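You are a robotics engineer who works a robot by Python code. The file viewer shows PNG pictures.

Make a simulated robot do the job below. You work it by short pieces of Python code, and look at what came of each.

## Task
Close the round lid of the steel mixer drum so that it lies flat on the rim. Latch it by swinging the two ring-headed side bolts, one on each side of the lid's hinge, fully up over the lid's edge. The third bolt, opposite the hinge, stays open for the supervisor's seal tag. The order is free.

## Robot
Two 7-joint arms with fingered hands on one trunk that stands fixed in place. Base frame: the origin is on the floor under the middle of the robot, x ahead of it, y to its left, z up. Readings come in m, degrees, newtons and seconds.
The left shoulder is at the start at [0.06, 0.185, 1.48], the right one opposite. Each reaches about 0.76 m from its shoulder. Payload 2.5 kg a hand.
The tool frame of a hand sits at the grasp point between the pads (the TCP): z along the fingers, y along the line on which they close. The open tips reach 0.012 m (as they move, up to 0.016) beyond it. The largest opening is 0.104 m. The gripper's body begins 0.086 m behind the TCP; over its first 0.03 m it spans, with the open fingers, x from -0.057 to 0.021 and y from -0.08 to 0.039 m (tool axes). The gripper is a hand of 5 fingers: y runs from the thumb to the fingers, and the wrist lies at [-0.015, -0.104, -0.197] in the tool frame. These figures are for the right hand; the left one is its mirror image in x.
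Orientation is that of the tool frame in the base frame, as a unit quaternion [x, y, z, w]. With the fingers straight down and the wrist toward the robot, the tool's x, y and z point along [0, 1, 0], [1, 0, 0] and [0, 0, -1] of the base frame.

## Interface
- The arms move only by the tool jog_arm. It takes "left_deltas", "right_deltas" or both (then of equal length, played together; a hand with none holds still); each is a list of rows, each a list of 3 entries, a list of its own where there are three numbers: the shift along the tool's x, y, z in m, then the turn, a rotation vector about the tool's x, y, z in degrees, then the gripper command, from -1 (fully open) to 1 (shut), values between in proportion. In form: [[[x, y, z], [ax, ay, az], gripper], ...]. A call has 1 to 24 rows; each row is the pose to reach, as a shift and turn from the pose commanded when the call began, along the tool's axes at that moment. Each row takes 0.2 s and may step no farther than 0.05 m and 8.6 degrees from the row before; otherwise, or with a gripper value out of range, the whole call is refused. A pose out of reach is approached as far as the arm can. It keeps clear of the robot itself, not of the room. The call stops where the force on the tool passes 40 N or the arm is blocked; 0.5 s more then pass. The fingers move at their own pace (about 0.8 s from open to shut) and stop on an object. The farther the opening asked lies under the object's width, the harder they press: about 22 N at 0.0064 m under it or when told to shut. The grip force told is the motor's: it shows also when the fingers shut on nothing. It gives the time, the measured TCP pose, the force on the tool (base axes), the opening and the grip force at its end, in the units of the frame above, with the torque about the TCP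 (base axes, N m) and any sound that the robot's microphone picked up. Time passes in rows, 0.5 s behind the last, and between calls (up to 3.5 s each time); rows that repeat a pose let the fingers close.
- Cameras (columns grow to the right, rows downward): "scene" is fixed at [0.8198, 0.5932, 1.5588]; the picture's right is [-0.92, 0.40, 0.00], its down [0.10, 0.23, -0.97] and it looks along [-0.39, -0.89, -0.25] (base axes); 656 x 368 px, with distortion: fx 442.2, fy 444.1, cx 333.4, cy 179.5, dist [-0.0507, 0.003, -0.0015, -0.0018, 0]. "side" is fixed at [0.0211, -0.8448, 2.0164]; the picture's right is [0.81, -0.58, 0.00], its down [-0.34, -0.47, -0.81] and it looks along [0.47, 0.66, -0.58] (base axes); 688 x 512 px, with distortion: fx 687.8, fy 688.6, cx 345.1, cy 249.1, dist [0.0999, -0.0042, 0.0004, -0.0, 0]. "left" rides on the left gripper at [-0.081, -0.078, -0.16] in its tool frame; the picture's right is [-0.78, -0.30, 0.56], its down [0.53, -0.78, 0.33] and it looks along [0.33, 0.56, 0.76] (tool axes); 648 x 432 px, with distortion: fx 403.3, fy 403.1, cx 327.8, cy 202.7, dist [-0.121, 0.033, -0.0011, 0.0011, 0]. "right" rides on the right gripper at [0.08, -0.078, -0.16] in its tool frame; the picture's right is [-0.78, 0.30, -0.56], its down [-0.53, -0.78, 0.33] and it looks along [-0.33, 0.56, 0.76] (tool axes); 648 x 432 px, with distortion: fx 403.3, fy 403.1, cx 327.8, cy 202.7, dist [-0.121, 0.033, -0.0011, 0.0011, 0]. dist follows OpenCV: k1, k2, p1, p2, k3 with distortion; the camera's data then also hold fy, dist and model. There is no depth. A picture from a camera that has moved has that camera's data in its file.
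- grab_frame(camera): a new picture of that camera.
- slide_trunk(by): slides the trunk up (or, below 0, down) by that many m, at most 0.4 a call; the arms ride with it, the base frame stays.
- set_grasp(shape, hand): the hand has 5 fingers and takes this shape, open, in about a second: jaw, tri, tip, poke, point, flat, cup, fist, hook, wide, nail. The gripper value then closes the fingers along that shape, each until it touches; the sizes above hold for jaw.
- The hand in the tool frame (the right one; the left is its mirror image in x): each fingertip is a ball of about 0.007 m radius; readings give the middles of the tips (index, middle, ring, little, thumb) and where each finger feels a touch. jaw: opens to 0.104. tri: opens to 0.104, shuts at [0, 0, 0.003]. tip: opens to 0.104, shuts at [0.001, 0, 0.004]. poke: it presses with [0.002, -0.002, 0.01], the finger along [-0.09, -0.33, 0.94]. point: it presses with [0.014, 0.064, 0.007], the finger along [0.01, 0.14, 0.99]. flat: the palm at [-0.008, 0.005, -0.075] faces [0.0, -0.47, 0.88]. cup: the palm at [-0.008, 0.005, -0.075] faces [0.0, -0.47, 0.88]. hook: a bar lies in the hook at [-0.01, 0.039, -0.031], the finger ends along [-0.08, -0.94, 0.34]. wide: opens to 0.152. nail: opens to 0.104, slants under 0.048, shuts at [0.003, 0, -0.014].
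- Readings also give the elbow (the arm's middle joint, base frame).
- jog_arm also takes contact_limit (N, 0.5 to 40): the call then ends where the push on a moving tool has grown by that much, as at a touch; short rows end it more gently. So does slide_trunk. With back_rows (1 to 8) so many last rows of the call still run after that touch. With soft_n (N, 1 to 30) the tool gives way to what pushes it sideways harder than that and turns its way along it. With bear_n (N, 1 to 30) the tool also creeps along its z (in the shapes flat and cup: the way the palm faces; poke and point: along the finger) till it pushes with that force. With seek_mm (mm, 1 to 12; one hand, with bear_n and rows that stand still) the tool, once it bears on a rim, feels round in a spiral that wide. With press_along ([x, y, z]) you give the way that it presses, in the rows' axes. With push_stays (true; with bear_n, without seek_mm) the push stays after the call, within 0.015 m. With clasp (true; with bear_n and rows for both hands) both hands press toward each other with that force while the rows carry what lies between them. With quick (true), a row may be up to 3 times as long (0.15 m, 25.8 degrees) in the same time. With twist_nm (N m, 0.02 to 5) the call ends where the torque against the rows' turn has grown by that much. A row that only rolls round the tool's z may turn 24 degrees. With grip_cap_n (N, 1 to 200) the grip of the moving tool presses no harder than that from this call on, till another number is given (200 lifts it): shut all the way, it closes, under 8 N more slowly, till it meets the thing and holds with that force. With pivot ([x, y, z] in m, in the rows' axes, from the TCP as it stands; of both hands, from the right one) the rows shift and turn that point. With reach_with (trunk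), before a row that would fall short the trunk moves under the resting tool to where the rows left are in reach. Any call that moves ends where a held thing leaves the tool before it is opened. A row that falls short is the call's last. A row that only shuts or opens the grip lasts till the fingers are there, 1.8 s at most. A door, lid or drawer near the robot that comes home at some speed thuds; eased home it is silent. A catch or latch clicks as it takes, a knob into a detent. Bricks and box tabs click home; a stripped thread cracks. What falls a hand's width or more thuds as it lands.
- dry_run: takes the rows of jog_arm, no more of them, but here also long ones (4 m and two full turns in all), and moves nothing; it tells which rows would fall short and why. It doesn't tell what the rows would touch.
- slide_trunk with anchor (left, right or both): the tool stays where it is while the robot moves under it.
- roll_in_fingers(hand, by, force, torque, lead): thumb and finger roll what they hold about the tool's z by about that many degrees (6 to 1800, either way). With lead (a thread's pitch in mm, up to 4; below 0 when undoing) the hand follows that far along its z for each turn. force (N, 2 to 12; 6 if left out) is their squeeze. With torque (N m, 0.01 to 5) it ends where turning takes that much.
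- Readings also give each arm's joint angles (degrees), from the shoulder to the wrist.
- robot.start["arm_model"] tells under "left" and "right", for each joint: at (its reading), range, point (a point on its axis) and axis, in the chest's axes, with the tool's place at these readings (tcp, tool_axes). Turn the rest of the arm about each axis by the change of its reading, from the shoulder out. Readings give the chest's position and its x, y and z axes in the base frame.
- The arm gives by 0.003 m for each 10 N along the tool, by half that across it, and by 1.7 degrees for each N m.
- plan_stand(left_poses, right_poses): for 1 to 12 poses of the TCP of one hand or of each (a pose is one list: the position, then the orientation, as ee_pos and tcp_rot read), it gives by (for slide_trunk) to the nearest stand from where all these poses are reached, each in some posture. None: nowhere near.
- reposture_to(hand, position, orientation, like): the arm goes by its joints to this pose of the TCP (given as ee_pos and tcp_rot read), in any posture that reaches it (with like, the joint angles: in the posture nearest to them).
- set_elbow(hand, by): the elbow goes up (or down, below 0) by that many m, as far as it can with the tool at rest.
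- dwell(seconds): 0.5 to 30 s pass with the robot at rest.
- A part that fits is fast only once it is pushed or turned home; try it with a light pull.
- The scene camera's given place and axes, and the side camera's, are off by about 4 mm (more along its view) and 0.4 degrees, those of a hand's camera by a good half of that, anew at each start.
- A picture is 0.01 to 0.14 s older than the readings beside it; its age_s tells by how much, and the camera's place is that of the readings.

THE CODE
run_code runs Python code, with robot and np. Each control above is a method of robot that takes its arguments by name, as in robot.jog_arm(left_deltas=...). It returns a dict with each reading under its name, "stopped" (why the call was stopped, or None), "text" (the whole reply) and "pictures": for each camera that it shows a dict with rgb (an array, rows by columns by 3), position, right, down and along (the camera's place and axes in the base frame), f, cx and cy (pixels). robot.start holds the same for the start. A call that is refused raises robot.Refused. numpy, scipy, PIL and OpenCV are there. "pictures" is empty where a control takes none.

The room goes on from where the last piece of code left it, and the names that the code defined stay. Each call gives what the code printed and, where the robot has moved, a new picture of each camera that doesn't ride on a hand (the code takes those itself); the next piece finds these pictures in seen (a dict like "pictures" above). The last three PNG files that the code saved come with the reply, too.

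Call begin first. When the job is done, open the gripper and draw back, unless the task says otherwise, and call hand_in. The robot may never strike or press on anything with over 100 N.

Request:
begin()

```text
The code runs in /workdir/runs/start0.
time: 0.0
left_ee_pos: [0.3799, 0.0613, 1.5619]
left_tcp_rot: [0.708, 0.707, 0.0, 0.0]
left_wrist_force: [-0.2, 0.4, 0.6]
left_wrist_torque: [0.02, 0.0, -0.02]
left_finger_gap: 0.1035
left_finger_force: 0.0
left_shape: jaw
left_fingertips: [[-0.0049, 0.058, 0.0024], [0.011, 0.0592, 0.0042], [0.0279, 0.0603, 0.0003], [0.0428, 0.0576, -0.0192], [-0.0005, -0.0589, 0.0018]]
left_joint angles: [133.8, 31.6, -79.1, 101.0, 98.7, -103.0, 71.0]
left_elbow: [0.2308, 0.3093, 1.6528]
right_ee_pos: [0.3199, -0.2128, 1.5511]
right_tcp_rot: [0.708, 0.706, 0.001, -0.001]
right_wrist_force: [0.1, 0.1, -0.3]
right_wrist_torque: [0.02, 0.02, 0.01]
right_finger_gap: 0.1035
right_finger_force: 0.1
right_shape: jaw
right_fingertips: [[0.0056, 0.0582, 0.0027], [-0.0109, 0.0595, 0.0039], [-0.0276, 0.0586, 0.0], [-0.0429, 0.0569, -0.0195], [0.0004, -0.059, 0.0026]]
right_joint angles: [132.4, 63.2, -69.0, 116.5, -75.5, 111.7, -123.3]
right_elbow: [0.157, -0.4193, 1.5791]
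trunk travel left (down, up): [-0.875, 0.065]
chest position: [0.0002, -0.0007, 1.4796]
chest axes: [[1.0, -0.0002, 0.0], [0.0002, 1.0, 0.0], [0.0, 0.0, 1.0]]
at 0 s; pictures: scene, side
```

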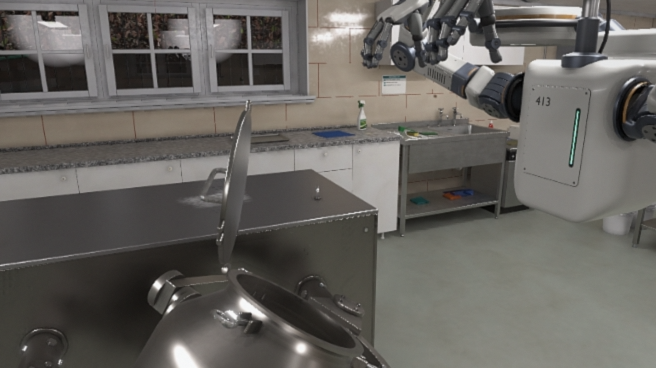

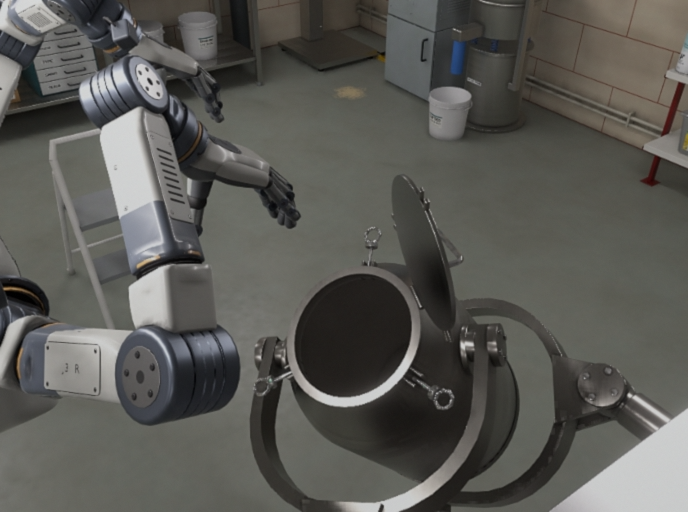

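```python
import numpy as np, cv2
from PIL import Image
print(robot.start.keys())
print(robot.start['arm_model'])
pics=robot.start['pictures']
for k,p in pics.items():
    print(k,{a:b for a,b in p.items() if a!='rgb'})
L=robot.grab_frame(camera='left');R=robot.grab_frame(camera='right')
print(L['text'])
for r in (L,R):
  for k,p in r['pictures'].items():
    print(k,{a:b for a,b in p.items() if a!='rgb'})
    Image.fromarray(p['rgb']).resize((1296,864),Image.LANCZOS).save(k+'.png')
Image.fromarray(pics['side']['rgb']).crop((230,150,560,480)).resize((1320,1320),Image.LANCZOS).save('s.png')
```

```text
dict_keys(['stopped', 'text', 'time', 'left_ee_pos', 'left_tcp_rot', 'left_wrist_force', 'left_wrist_torque', 'left_finger_gap', 'left_finger_force', 'left_shape', 'left_fingertips', 'left_joint angles', 'left_elbow', 'right_ee_pos', 'right_tcp_rot', 'right_wrist_force', 'right_wrist_torque', 'right_finger_gap', 'right_finger_force', 'right_shape', 'right_fingertips', 'right_joint angles', 'right_elbow', 'trunk travel left (down, up)', 'chest position', 'chest axes', 'pictures', 'arm_model'])
{'left': {'at': [133.83, 31.61, -79.06, 100.99, 98.71, -103.03, 71.02], 'range': [[-66.0, 170.0], [-23.0, 147.0], [-147.0, 147.0], [2.0, 144.0], [-164.0, 164.0], [-115.0, 115.0], [-172.0, 172.0]], 'point': [[0.06, 0.1262, 0.0], [0.06, 0.185, 0.0], [0.1097, 0.2274, 0.0478], [0.2306, 0.3098, 0.1691], [0.2534, 0.2403, 0.2135], [0.2743, 0.0775, 0.2793], [0.3074, 0.0775, 0.2353]], 'axis': [[0.0, -1.0, 0.0], [-0.6926, 0.0, 0.7214], [-0.6143, -0.5241, -0.5898], [0.7517, -0.1617, -0.6393], [-0.1182, 0.9208, -0.3718], [-0.7551, -0.3265, -0.5685], [-0.6016, 0.0005, 0.7988]], 'slides': [False, False, False, False, False, False, False], 'tcp': [0.3787, 0.0623, 0.082], 'tool_axes': [[-0.0008, 1.0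, -0.0013], [1.0, 0.0008, -0.0003], [-0.0003, -0.0013, -1.0]]}, 'right': {'at': [132.41, 63.17, -69.02, 116.5, -75.51, 111.68, -123.27], 'range': [[-66.0, 170.0], [-23.0, 147.0], [-147.0, 147.0], [2.0, 144.0], [-164.0, 164.0], [-115.0, 115.0], [-172.0, 172.0]], 'point': [[0.06, -0.1262, 0.0], [0.06, -0.185, 0.0], [0.087, -0.2573, 0.0247], [0.1574, -0.4175, 0.0987], [0.1822, -0.3652, 0.1618], [0.215, -0.2282, 0.2685], [0.2481, -0.2281, 0.2246]], 'axis': [[0.0, -1.0, 0.0], [0.6744, 0.0, -0.7383], [0.3332, -0.8924, 0.3044], [-0.8656, -0.1616, 0.4739], [0.1858, 0.7752, 0.6037], [-0.6667, 0.5508, -0.5021], [0.6021, 0.0009, -0.7984]], 'slides': [False, False, False, False, False, False, False], 'tcp': [0.3196, -0.2129, 0.0713], 'tool_axes': [[0.0016, 1.0, 0.0024], [1.0, -0.0016, 0.0003], [0.0003, 0.0024, -1.0]]}}
scene {'position': array([0.8198, 0.5932, 1.5588]), 'right': array([-0.9165,  0.4001,  0.    ]), 'down': array([ 0.101 ,  0.2313, -0.9676]), 'along': array([-0.3871, -0.8868, -0.2523]), 'f': 442.2, 'cx': 333.4, 'cy': 179.5, 'fy': 444.1, 'dist': array([-0.0507,  0.003 , -0.0015, -0.0018,  0.    ]), 'model': 'radial', 'age_s': 0.022}
right {'position': array([ 0.2421, -0.1317,  1.7107]), 'right': array([ 0.2949, -0.7775,  0.5555]), 'down': array([-0.7775, -0.5331, -0.3335]), 'along': array([ 0.5555, -0.3335, -0.7617]), 'f': 403.3, 'cx': 327.8, 'cy': 202.7, 'fy': 403.1, 'dist': array([-0.121 ,  0.033 , -0.0011,  0.0011,  0.    ]), 'model': 'radial', 'age_s': 0.019}
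left {'position': array([ 0.3016, -0.0195,  1.7222]), 'right': array([-0.2954, -0.776 , -0.5573]), 'down': array([-0.777 ,  0.5345, -0.3326]), 'along': array([ 0.5559,  0.3348, -0.7609]), 'f': 403.3, 'cx': 327.8, 'cy': 202.7, 'fy': 403.1, 'dist': array([-0.121 ,  0.033 , -0.0011,  0.0011,  0.    ]), 'model': 'radial', 'age_s': 0.019}
side {'position': array([ 0.0211, -0.8448,  2.0164]), 'right': array([ 0.812 , -0.5837,  0.    ]), 'down': array([-0.3405, -0.4737, -0.8122]), 'along': array([ 0.4741,  0.6595, -0.5833]), 'f': 687.8, 'cx': 345.1, 'cy': 249.1, 'fy': 688.6, 'dist': array([ 0.0999, -0.0042,  0.0004, -0.    ,  0.    ]), 'model': 'radial', 'age_s': 0.046}
taken
left {'position': array([ 0.3016, -0.0195,  1.7222]), 'right': array([-0.2954, -0.776 , -0.5573]), 'down': array([-0.777 ,  0.5345, -0.3326]), 'along': array([ 0.5559,  0.3348, -0.7609]), 'f': 403.3, 'cx': 327.8, 'cy': 202.7, 'fy': 403.1, 'dist': array([-0.121 ,  0.033 , -0.0011,  0.0011,  0.    ]), 'model': 'radial', 'age_s': 0.019}
right {'position': array([ 0.2421, -0.1317,  1.7107]), 'right': array([ 0.2949, -0.7775,  0.5555]), 'down': array([-0.7775, -0.5331, -0.3335]), 'along': array([ 0.5555, -0.3335, -0.7617]), 'f': 403.3, 'cx': 327.8, 'cy': 202.7, 'fy': 403.1, 'dist': array([-0.121 ,  0.033 , -0.0011,  0.0011,  0.    ]), 'model': 'radial', 'age_s': 0.019}
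at 0 s; pictures: left.png, right.png, s.png
```

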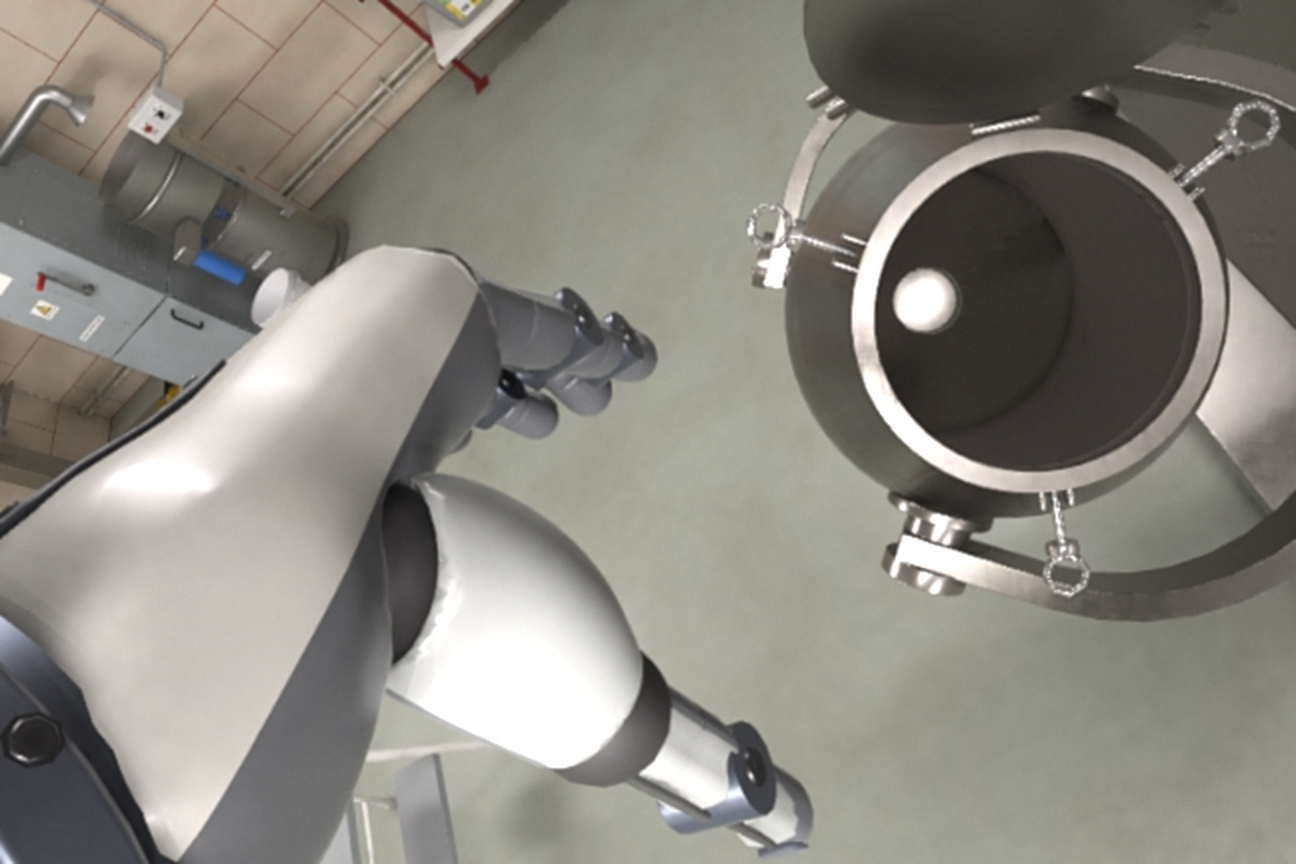

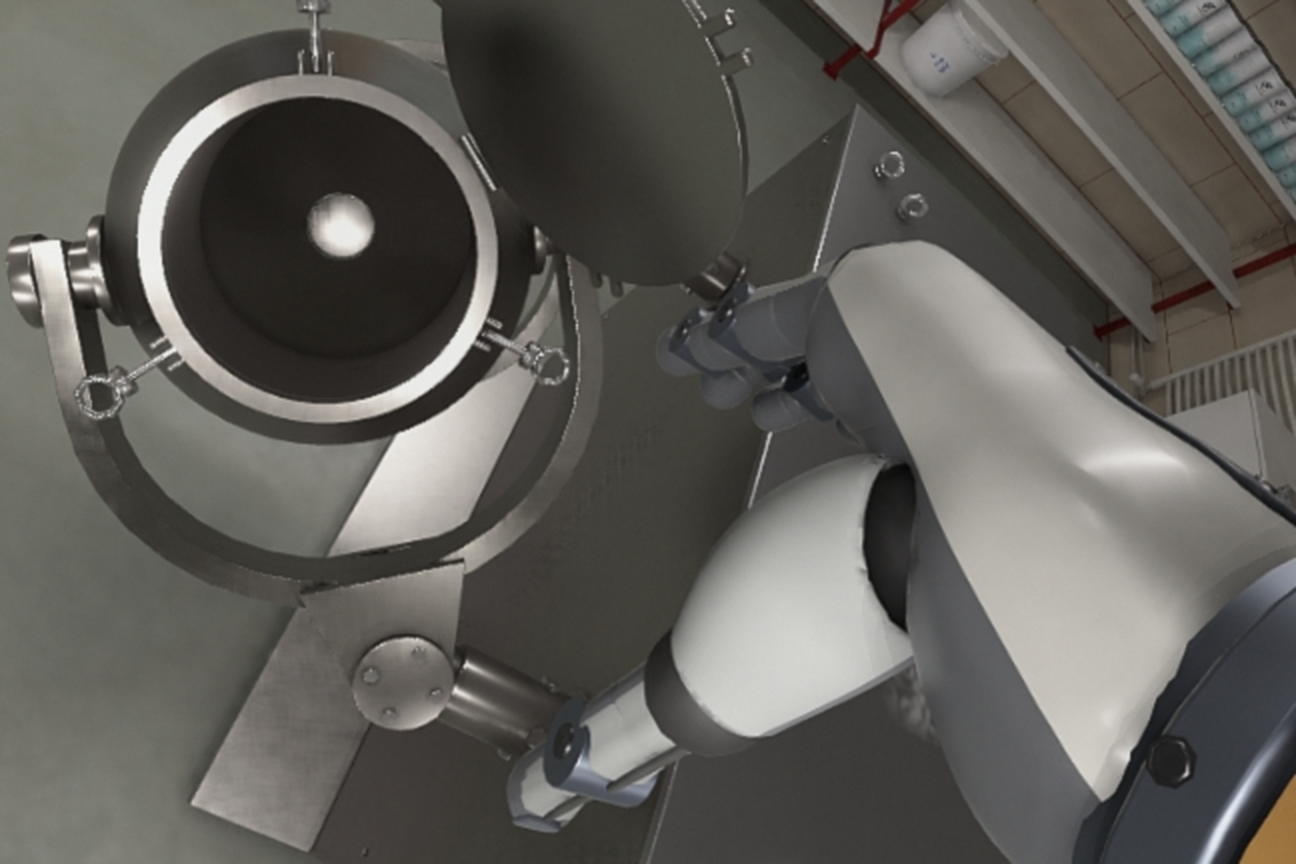

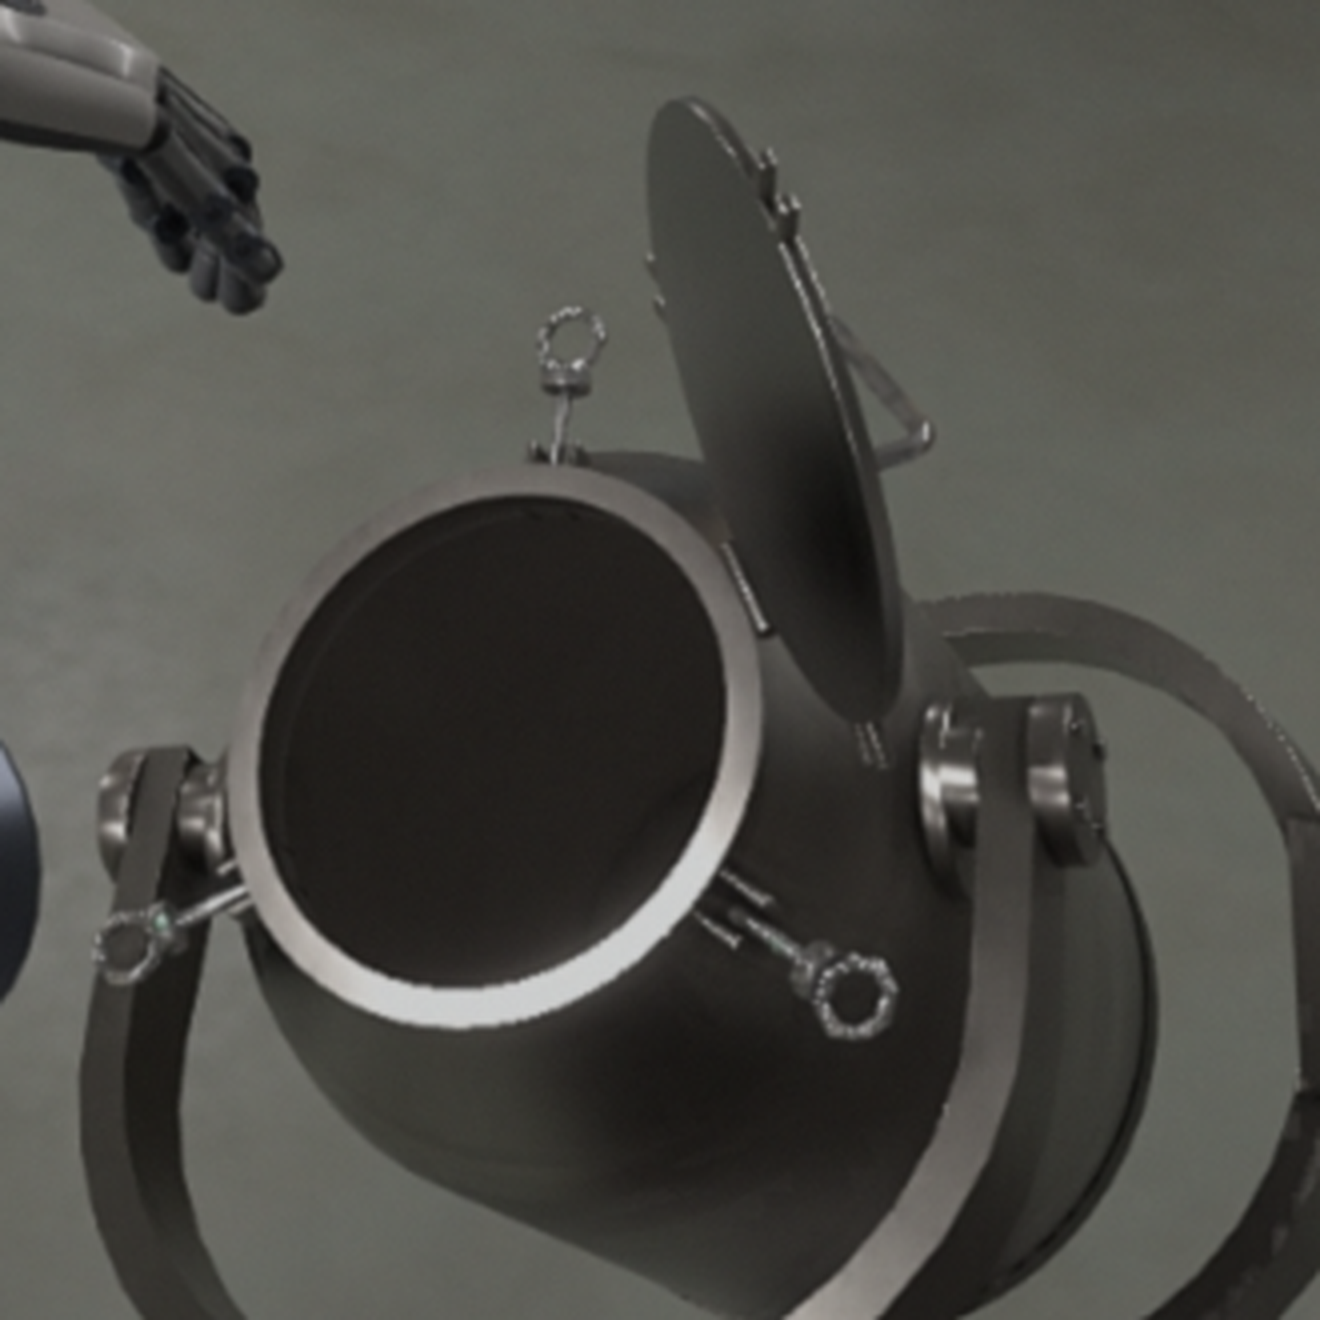

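```python
from scipy.spatial.transform import Rotation as Rot
from scipy.optimize import least_squares
P0={k:dict(v) for k,v in pics.items()}
def camR(p): 
    M=np.array([p['right'],p['down'],p['along']]); u,s,vt=np.linalg.svd(M); return u@vt
def K(p): return np.array([[p['f'],0,p['cx']],[0,p['fy'],p['cy']],[0,0,1.]])
def ray(p,uv):
    x=cv2.undistortPoints(np.array([[uv]],float),K(p),np.array(p['dist'],float))[0,0]
    d=camR(p).T@np.array([x[0],x[1],1]); return np.array(p['position']),d/np.linalg.norm(d)
def proj(p,X):
    X=np.atleast_2d(np.array(X,float)); Xc=(X-p['position'])@camR(p).T
    return cv2.projectPoints(Xc,np.zeros(3),np.zeros(3),K(p),np.array(p['dist'],float))[0][:,0]
def tri(obs):
    A=np.zeros((3,3));b=np.zeros(3)
    for p,uv in obs:
        o,d=ray(p,uv);M=np.eye(3)-np.outer(d,d);A+=M;b+=M@o
    X=np.linalg.solve(A,b)
    return X,[np.round(proj(p,X)[0]-uv,1) for p,uv in obs]
def crop(p,box,s,name):
    im=Image.fromarray(p['rgb']).crop(box); im=im.resize((im.width*s,im.height*s),Image.LANCZOS); im.save(name)
crop(P0['scene'],(130,88,410,368),5,'a.png')
l=lambda u,v:((u+.5)/2-.5,(v+.5)/2-.5)
s=lambda u,v:(230+(u+.5)/4-.5,150+(v+.5)/4-.5)
for n,obs in dict(
 ringL=[(P0['left'],l(769,226)),(P0['side'],s(572,338))],
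 ringR=[(P0['left'],l(1254,125)),(P0['right'],l(551,366)),(P0['side'],s(855,996))],
 ring3=[(P0['left'],l(1067,576)),(P0['right'],l(98,397)),(P0['side'],s(125,945))],
 h1=[(P0['left'],l(974,131)),(P0['right'],l(465,138)),(P0['side'],s(727,543))],
 h2=[(P0['left'],l(1039,120)),(P0['right'],l(495,188)),(P0['side'],s(766,632))],
).items(): print(n,*tri(obs))
```

```text
ringL [0.73260322 0.04676392 1.23855922] [array([1.3, 1.8]), array([ 1.1, -1.4])]
ringR [ 0.63676721 -0.28302207  1.12330881] [array([-1.3,  3.4]), array([0.8, 3. ]), array([ 2.4, -3.3])]
ring3 [0.44227815 0.00997435 1.01972949] [array([-0.9,  2.3]), array([-0.8,  3.7]), array([ 3.5, -2.3])]
h1 [ 0.70030909 -0.11264937  1.2280154 ] [array([-0. ,  2.5]), array([0.7, 2. ]), array([ 1.3, -2.3])]
h2 [ 0.68995814 -0.15420339  1.20992474] [array([-0.9,  2.2]), array([0.3, 3.3]), array([ 1.6, -2.9])]
at 0 s; pictures: a.png
```

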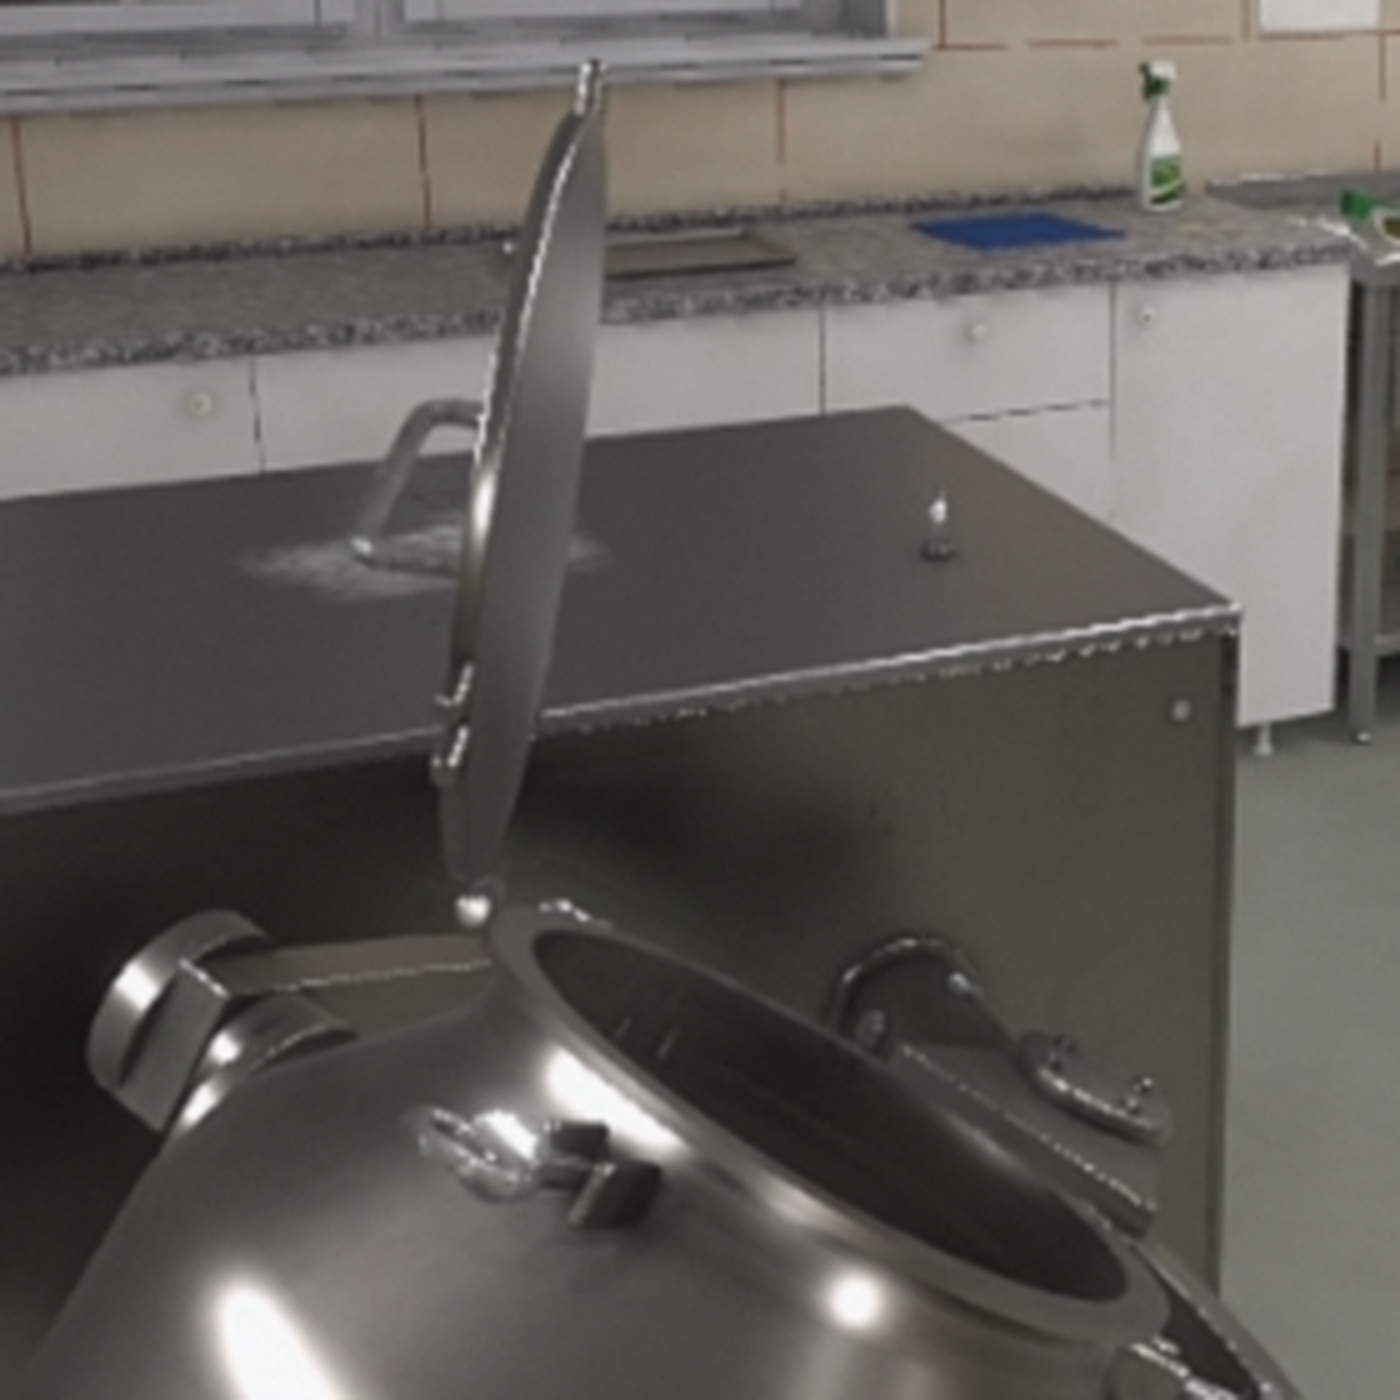

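```python
from scipy.ndimage import map_coordinates, gaussian_filter
sc=lambda u,v:(130+(u+.5)/5-.5,88+(v+.5)/5-.5)
def basis(n):
    n=n/np.linalg.norm(n);a=np.cross(n,[0,1,0.3]);a/=np.linalg.norm(a);return a,np.cross(n,a),n
def circ(c,n,r,N=360):
    a,b,n=basis(n);t=np.linspace(0,2*np.pi,N,endpoint=False)
    return c+r*(np.outer(np.cos(t),a)+np.outer(np.sin(t),b))
def sdist(poly,pts):
    out=[]
    for q in pts:
        i=np.argmin(((poly-q)**2).sum(1));t=poly[(i+1)%len(poly)]-poly[i-1];t/=np.linalg.norm(t)
        out.append((q-poly[i])@np.array([t[1],-t[0]]))
    return np.array(out)
inner={'left':[l(876,310),l(1040,152),l(1201,300),l(1040,470),l(920,200),l(940,440)],
 'right':[l(161,240),l(315,97),l(477,250),l(320,402),l(210,360),l(200,140)],
 'side':[s(261,765),s(530,495),s(727,690),s(460,988),s(350,570),s(650,885)],
 'scene':[sc(535,945),sc(1128,1280),sc(1080,1301),sc(580,927),sc(800,1180),sc(830,1020)]}
def res(x,cams):
    c=x[:3];n=np.array([x[3],x[4],1.])
    return np.concatenate([sdist(proj(P0[k],circ(c,n,x[5])),np.array(inner[k])) for k in cams])
for cams in (['left','right'],['left','right','scene'],list(inner)):
    f=least_squares(res,[0.6,-0.07,1.14,-0.5,-0.2,0.11],args=(cams,))
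    n=np.array([f.x[3],f.x[4],1.]);n/=np.linalg.norm(n);print(cams,f.x.round(4),n.round(3),f.fun.round(1))
```

```text
['left', 'right'] [ 0.5817 -0.0782  1.1722 -0.582  -0.2294  0.1135] [-0.493 -0.195  0.848] [ 0.3 -0.9 -0.1  1.4 -1.2  0.1 -0.2  1.8  0.9  0.6 -1.5 -1. ]
['left', 'right', 'scene'] [ 0.5982 -0.0756  1.1406 -0.6896 -0.0728  0.1194] [-0.567 -0.06   0.822] [ 3.6 -0.9 -1.6  1.  -0.4  3.1 -1.6 -0.4  2.1  2.  -1.4 -3.2 -1.1  0.1
 -1.   0.2  0.2 -0.1]
['left', 'right', 'side', 'scene'] [ 0.5966 -0.0749  1.1405 -0.6966 -0.0718  0.1194] [-0.571 -0.059  0.819] [ 3.4 -1.8 -1.4  2.  -1.3  3.9 -0.6 -0.7  1.4  2.6 -0.3 -2.8 -3.8  1.6
  3.3 -4.  -2.2  1.7 -2.3  1.  -0.9  0.4 -0.5  0.3]
at 0 s; pictures: none, as the robot has not moved
```

```python
def overlay(p,curves,box,sf,pts=()):
    im=np.array(Image.fromarray(p['rgb']).crop(box).resize(((box[2]-box[0])*sf,(box[3]-box[1])*sf),Image.LANCZOS))
    for cv in curves:
        q=(proj(p,cv)-box[:2]+.5)*sf-.5
        for a in q[::max(1,len(q)//90)]: 
            if np.all(np.abs(a)<1e4): cv2.circle(im,(int(round(a[0])),int(round(a[1]))),1,(255,0,0),-1)
    for X in pts:
        a=((proj(p,X)-box[:2]+.5)*sf-.5)[0]
        if np.all(np.abs(a)<1e4): cv2.circle(im,(int(round(a[0])),int(round(a[1]))),3,(0,255,0),-1)
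    return im
cs=[circ(f.x[:3],n,f.x[5]),circ(f.x[:3],n,f.x[5]+.015)]
Image.fromarray(overlay(P0['left'],cs,(360,0,648,310),4)).save('a.png')
Image.fromarray(overlay(P0['right'],cs,(20,0,390,250),4)).save('b.png')
Image.fromarray(overlay(P0['side'],cs,(240,210,480,430),5)).save('c.png')
```

```text
at 0 s; pictures: a.png, b.png, c.png
```

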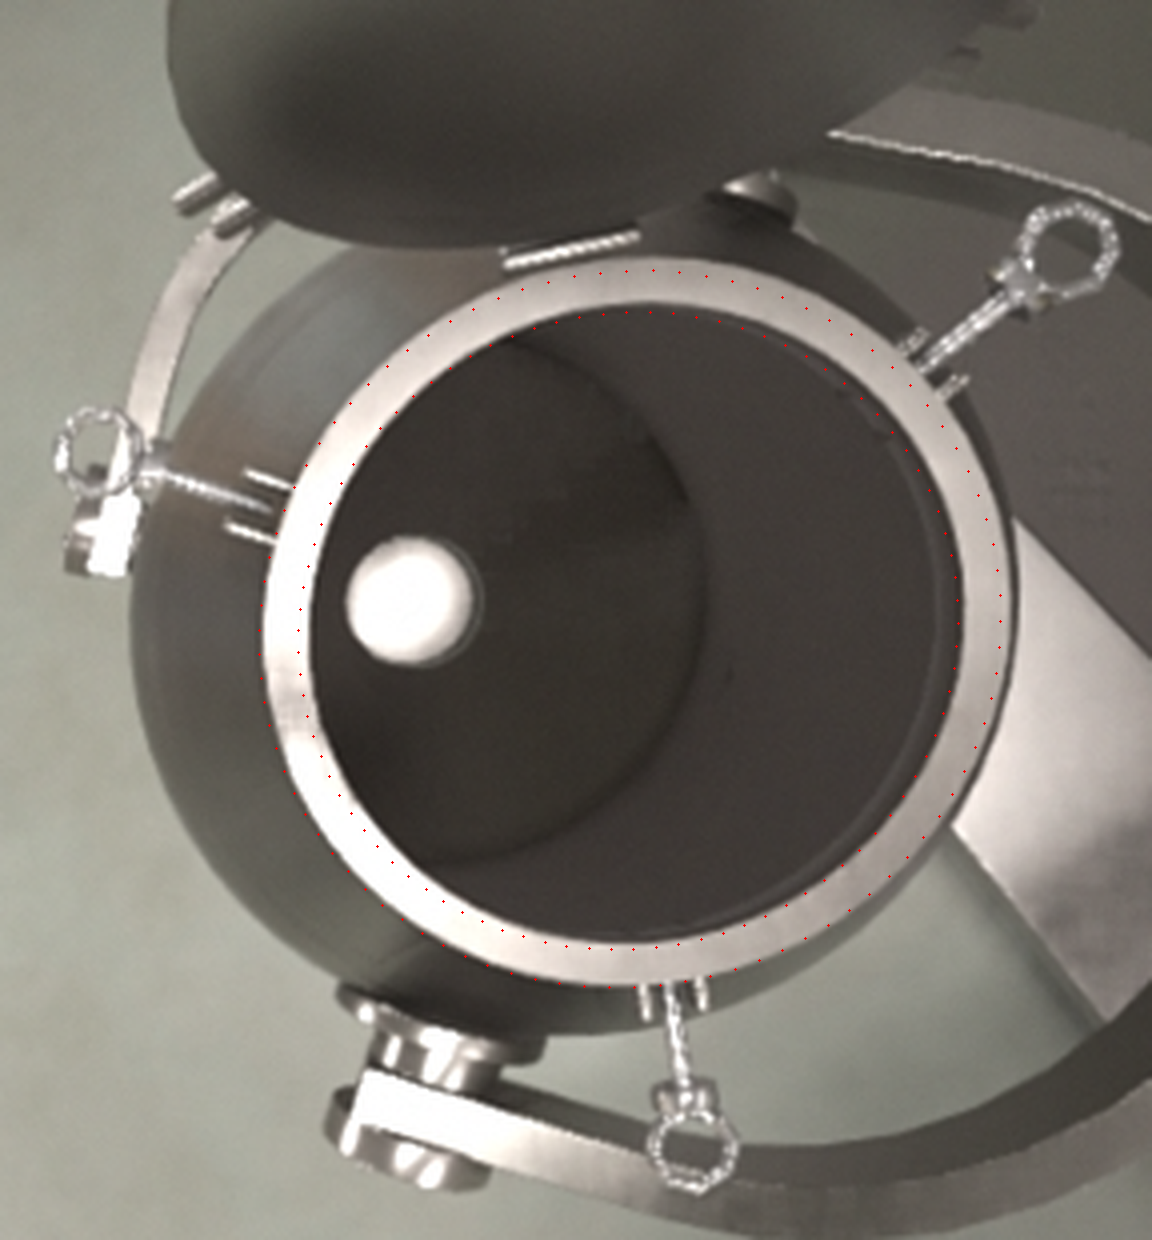

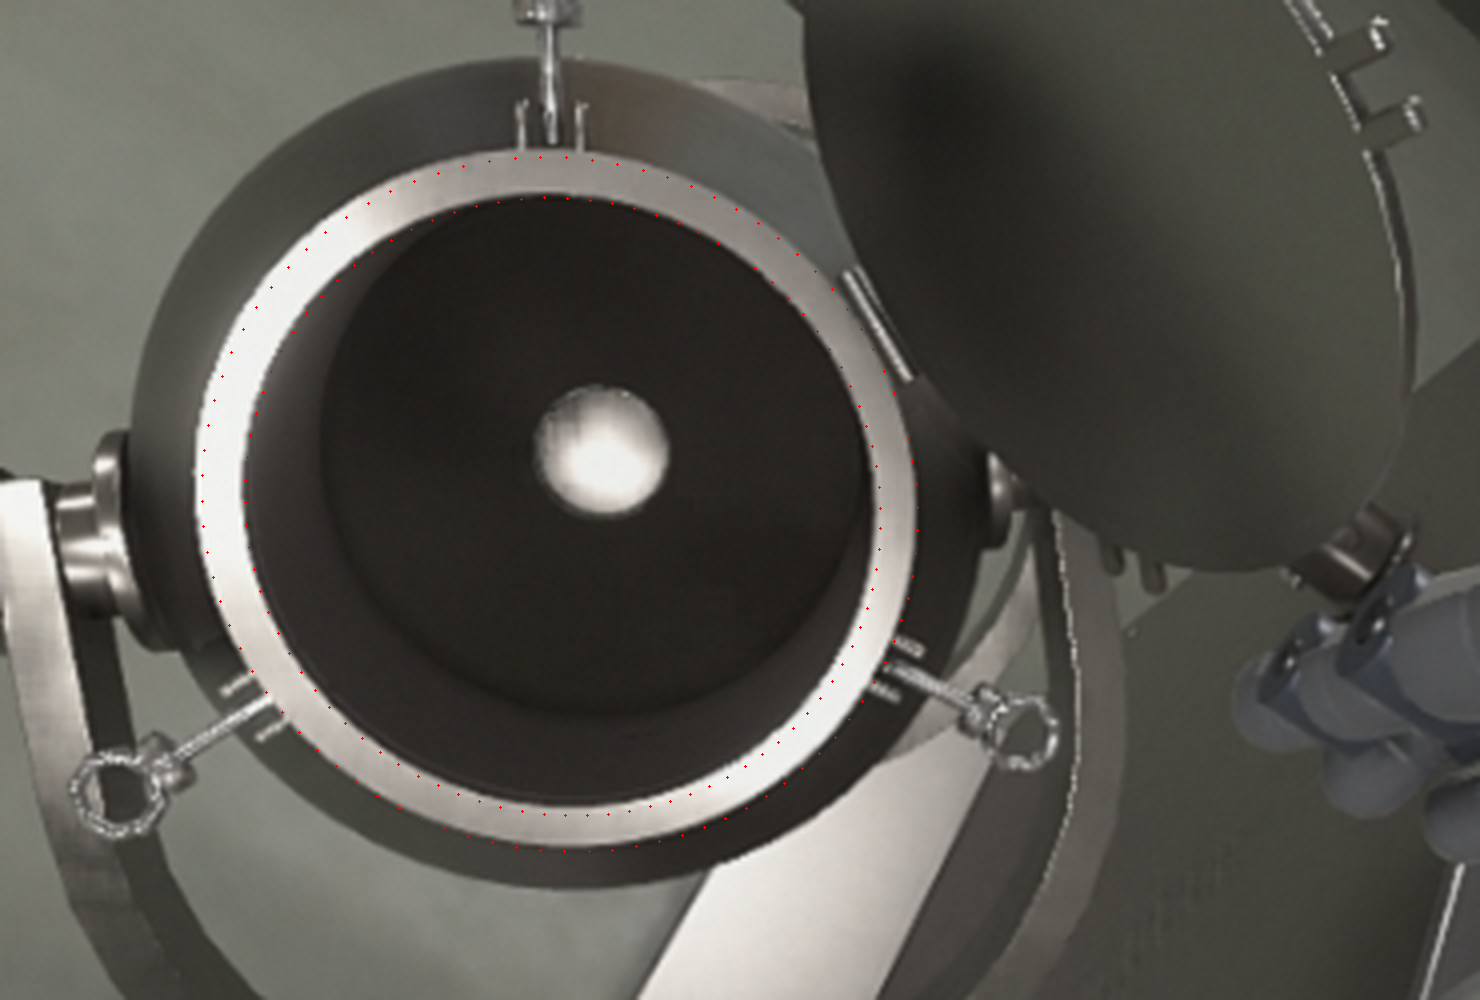

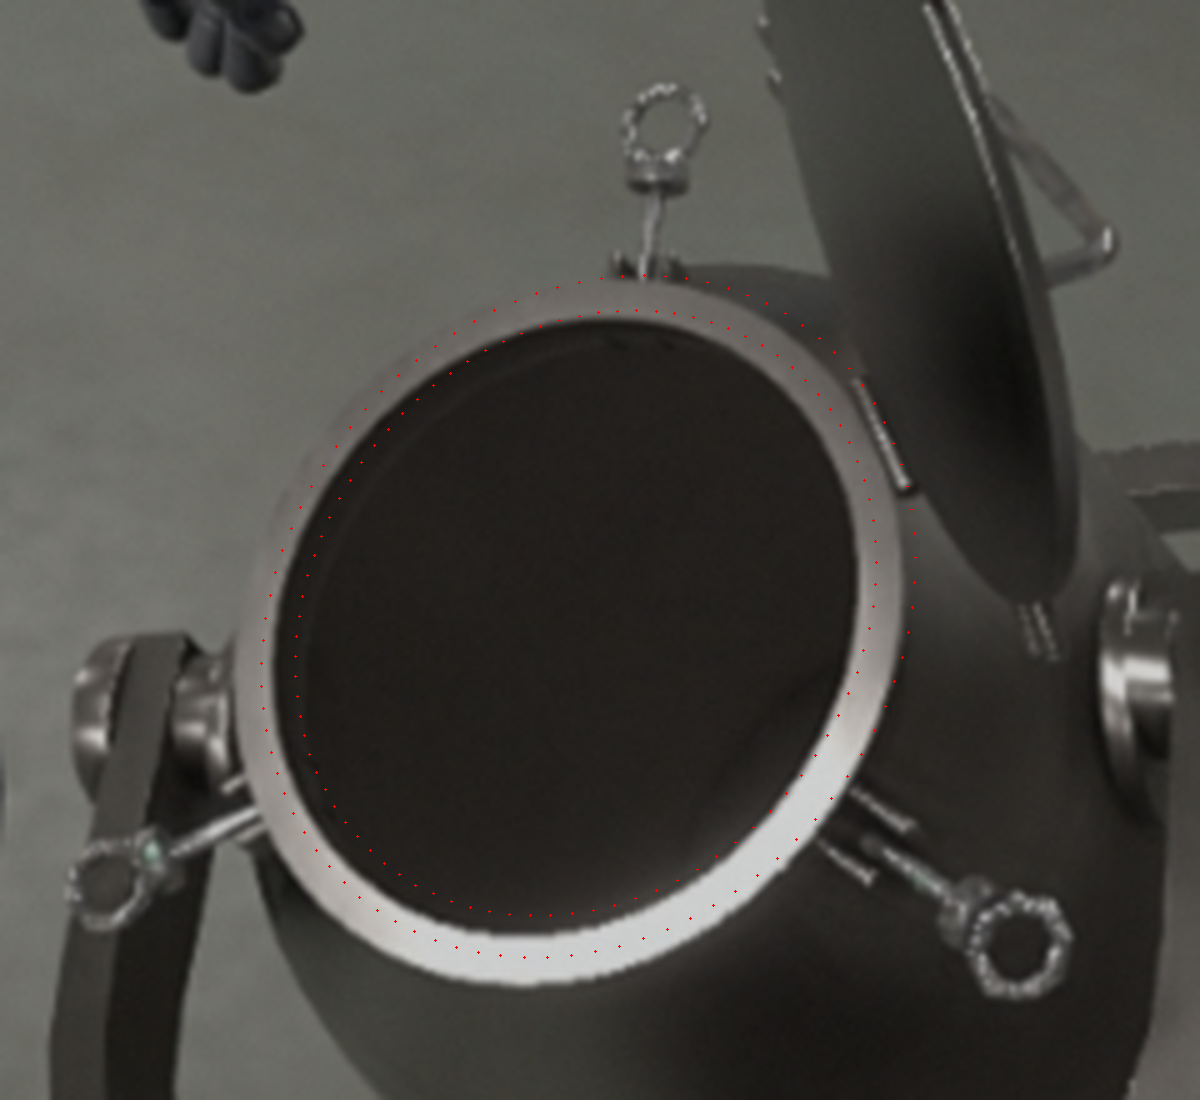

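```python
def edgepts(p,poly,w=6,step=6,sign=None,minG=4):
    g=gaussian_filter(p['rgb'].astype(float).mean(2),0.6);out=[]
    for i in range(0,len(poly),step):
        q=poly[i];t=poly[(i+1)%len(poly)]-poly[i-1];t/=np.linalg.norm(t);nn=np.array([t[1],-t[0]])
        if nn@(q-poly.mean(0))<0: nn=-nn
        ss=np.arange(-w,w+.01,.1);pp=q+np.outer(ss,nn)
        if pp.min()<1 or pp[:,0].max()>g.shape[1]-2 or pp[:,1].max()>g.shape[0]-2: continue
        v=map_coordinates(g,[pp[:,1],pp[:,0]],order=3);d=np.gradient(v,ss)
        d=d*sign if sign else np.abs(d)
        j=np.argmax(d)
        if d[j]>minG and 2<j<len(ss)-3: out.append(pp[j])
    return np.array(out)
E={k:edgepts(P0[k],proj(P0[k],cs[0]),w=7,sign=1) for k in ('left','right','side')}
E['scene']=np.array(inner['scene'])
def adj(p,d):
    q=dict(p);M=Rot.from_rotvec(d[3:]).as_matrix()@camR(p)
    q['position']=p['position']+d[:3];q['right'],q['down'],q['along']=M;return q
a4=lambda u,v:(360+(u+.5)/4-.5,(v+.5)/4-.5)
b4=lambda u,v:(20+(u+.5)/4-.5,(v+.5)/4-.5)
c5=lambda u,v:(240+(u+.5)/5-.5,210+(v+.5)/5-.5)
PT=dict(ringL={'left':a4(98,450),'side':c5(664,124),'scene':sc(470,1155)},
 ringR={'left':a4(1069,250),'right':b4(1021,733),'side':c5(1019,946)},
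 ring3={'left':a4(693,1151),'right':b4(117,793),'side':c5(108,884)},
 h1={'left':a4(505,262),'right':b4(851,270),'side':c5(860,377),'scene':sc(473,908)},
 h2={'left':a4(638,232),'right':b4(912,378),'side':c5(909,489)},
 tab1={'right':b4(1383,33),'side':s(768,155)},
 tab2={'right':b4(1416,113),'side':s(790,202)},
 )
names=list(PT);cams=['left','right','side','scene']
X0=np.array([tri([(P0[k],uv) for k,uv in PT[m].items()])[0] for m in names])
def res(x):
    c=x[:3];n=np.array([x[3],x[4],1.]);D=x[6:30].reshape(4,6);X=x[30:].reshape(-1,3)
    C={k:adj(P0[k],D[i]) for i,k in enumerate(cams)};r=[]
    for k in cams: r.append(sdist(proj(C[k],circ(c,n,x[5])),E[k])*(1 if k!='scene' else 2))
    for m,Xi in zip(names,X):
        for k,uv in PT[m].items(): r.append((proj(C[k],Xi)[0]-uv)*1.5)
    for i,k in enumerate(cams):
        sg=.6 if i<2 else 1
        r.append(D[i,:3]/(.003*sg));r.append(D[i,3:]/(np.radians(.3)*sg))
    return np.concatenate(r)
g=least_squares(res,np.r_[f.x,np.zeros(24),X0.ravel()],loss='soft_l1',x_scale=.01)
x=g.x;C=x[:3];n=np.array([x[3],x[4],1.]);n/=np.linalg.norm(n)
print(C,n,x[5],np.std(g.fun));D=x[6:30].reshape(4,6);print(D[:,:3].round(4),np.degrees(D[:,3:]).round(2))
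X=dict(zip(names,x[30:].reshape(-1,3)))
CAM={k:adj(P0[k],D[i]) for i,k in enumerate(cams)}
H=(X['h1']+X['h2'])/2;u=H-C;u-=n*(u@n);u/=np.linalg.norm(u);a=np.cross(n,u)
print(u,a,H)
F=np.array([u,a,n])
for m in names:
    q=F@(X[m]-C);print(m,X[m].round(4),q.round(4),np.hypot(*q[:2]).round(4),np.degrees(np.arctan2(q[1],q[0])).round(1),[ (proj(CAM[k],X[m])[0]-uv).round(1) for k,uv in PT[m].items()])
for q in (sc(432,410),sc(362,548)):
    Y,e=tri([(CAM['scene'],q),(CAM['side'],s(924,434))]);print(Y,F@(Y-H),e)
```

```text
[ 0.60144883 -0.07527273  1.13013152] [-0.58261085 -0.0788752   0.80891489] 0.12117111918989704 0.42104221848964984
[[ 0.0005  0.0027 -0.0022]
 [-0.0017 -0.0013  0.0025]
 [ 0.0015 -0.0002 -0.0006]
 [ 0.0009 -0.001   0.0004]] [[ 0.13  0.15  0.  ]
 [ 0.23 -0.08  0.1 ]
 [ 0.03 -0.45  0.14]
 [ 0.66  0.   -0.07]]
[ 0.76099897 -0.40241874  0.5088612 ] [0.28538598 0.91205146 0.29447747] [ 0.70922531 -0.13367739  1.20657254]
ringL [0.7492 0.0537 1.2232] [ 0.1079  0.1872 -0.021 ] 0.2161 60.0 [array([0.3, 0.6]), array([-0.5, -0. ]), array([-1.2, -0.3])]
ringR [ 0.6454 -0.2863  1.1121] [ 0.1092 -0.1852 -0.0235] 0.215 -59.5 [array([0. , 0.3]), array([0.1, 0.1]), array([ 0.2, -0.2])]
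ring3 [0.4495 0.0123 1.0042] [-0.2149 -0.0006 -0.0202] 0.2149 -179.8 [array([-0.2, -0.6]), array([-0.2,  0.3]), array([-0.2,  0. ])]
h1 [ 0.7166 -0.1113  1.2136] [0.1446 0.0246 0.0033] 0.1467 9.7 [array([-0.5, -0.4]), array([-0.4,  0.2]), array([0.7, 0.3]), array([ 0.5, -0.1])]
h2 [ 0.7018 -0.1561  1.1995] [ 0.1442 -0.0246  0.004 ] 0.1463 -9.7 [array([0. , 0.2]), array([-0.1,  0.3]), array([ 0.3, -0.5])]
tab1 [ 0.6415 -0.1936  1.4874] [0.2599 0.0088 0.275 ] 0.26 1.9 [array([ 0.1, -0.2]), array([-0.1,  0.3])]
tab2 [ 0.6356 -0.2137  1.4795] [ 0.2595 -0.0136  0.2736] 0.2599 -3.0 [array([ 0., -0.]), array([-0.,  0.])]
[ 0.70044898 -0.23534923  1.35829458] [ 0.11144133 -0.05055588  0.13586279] [array([0.1, 0.1]), array([ 0.1, -0.1])]
[ 0.73613867 -0.20063083  1.32006174] [ 0.1051746  -0.01996427  0.08140405] [array([-1.2, -0.7]), array([-1.2,  0.9])]
at 0 s; pictures: none, as the robot has not moved
```

```python
U,A,N=u.copy(),a.copy(),n.copy()
H=C+0.1445*U+0.0036*N
def lidF(th):
    t=np.radians(th);return -np.cos(t)*U+np.sin(t)*N, np.sin(t)*U+np.cos(t)*N
def lidP(th,al,side,up):
    e,m=lidF(th);return H+al*e+side*A+up*m
def lidcurves(th,r=.139,z0=-.0036,z1=.0064):
    e,m=lidF(th)
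    hb=np.array([lidP(th,.168,t,.052) for t in np.linspace(-.05,.05,20)])
    return [circ(lidP(th,.1445,0,z0),m,r),circ(lidP(th,.1445,0,z1),m,r),hb]
cs=lidcurves(112)+[circ(C,N,.1212),circ(C,N,.139)]
Image.fromarray(overlay(CAM['scene'],cs,(130,88,410,368),4)).save('a.png')
Image.fromarray(overlay(CAM['right'],cs,(20,0,390,250),4)).save('b.png')
Image.fromarray(overlay(CAM['side'],cs,(240,160,480,430),5)).save('c.png')
```

```text
at 0 s; pictures: a.png, b.png, c.png
```

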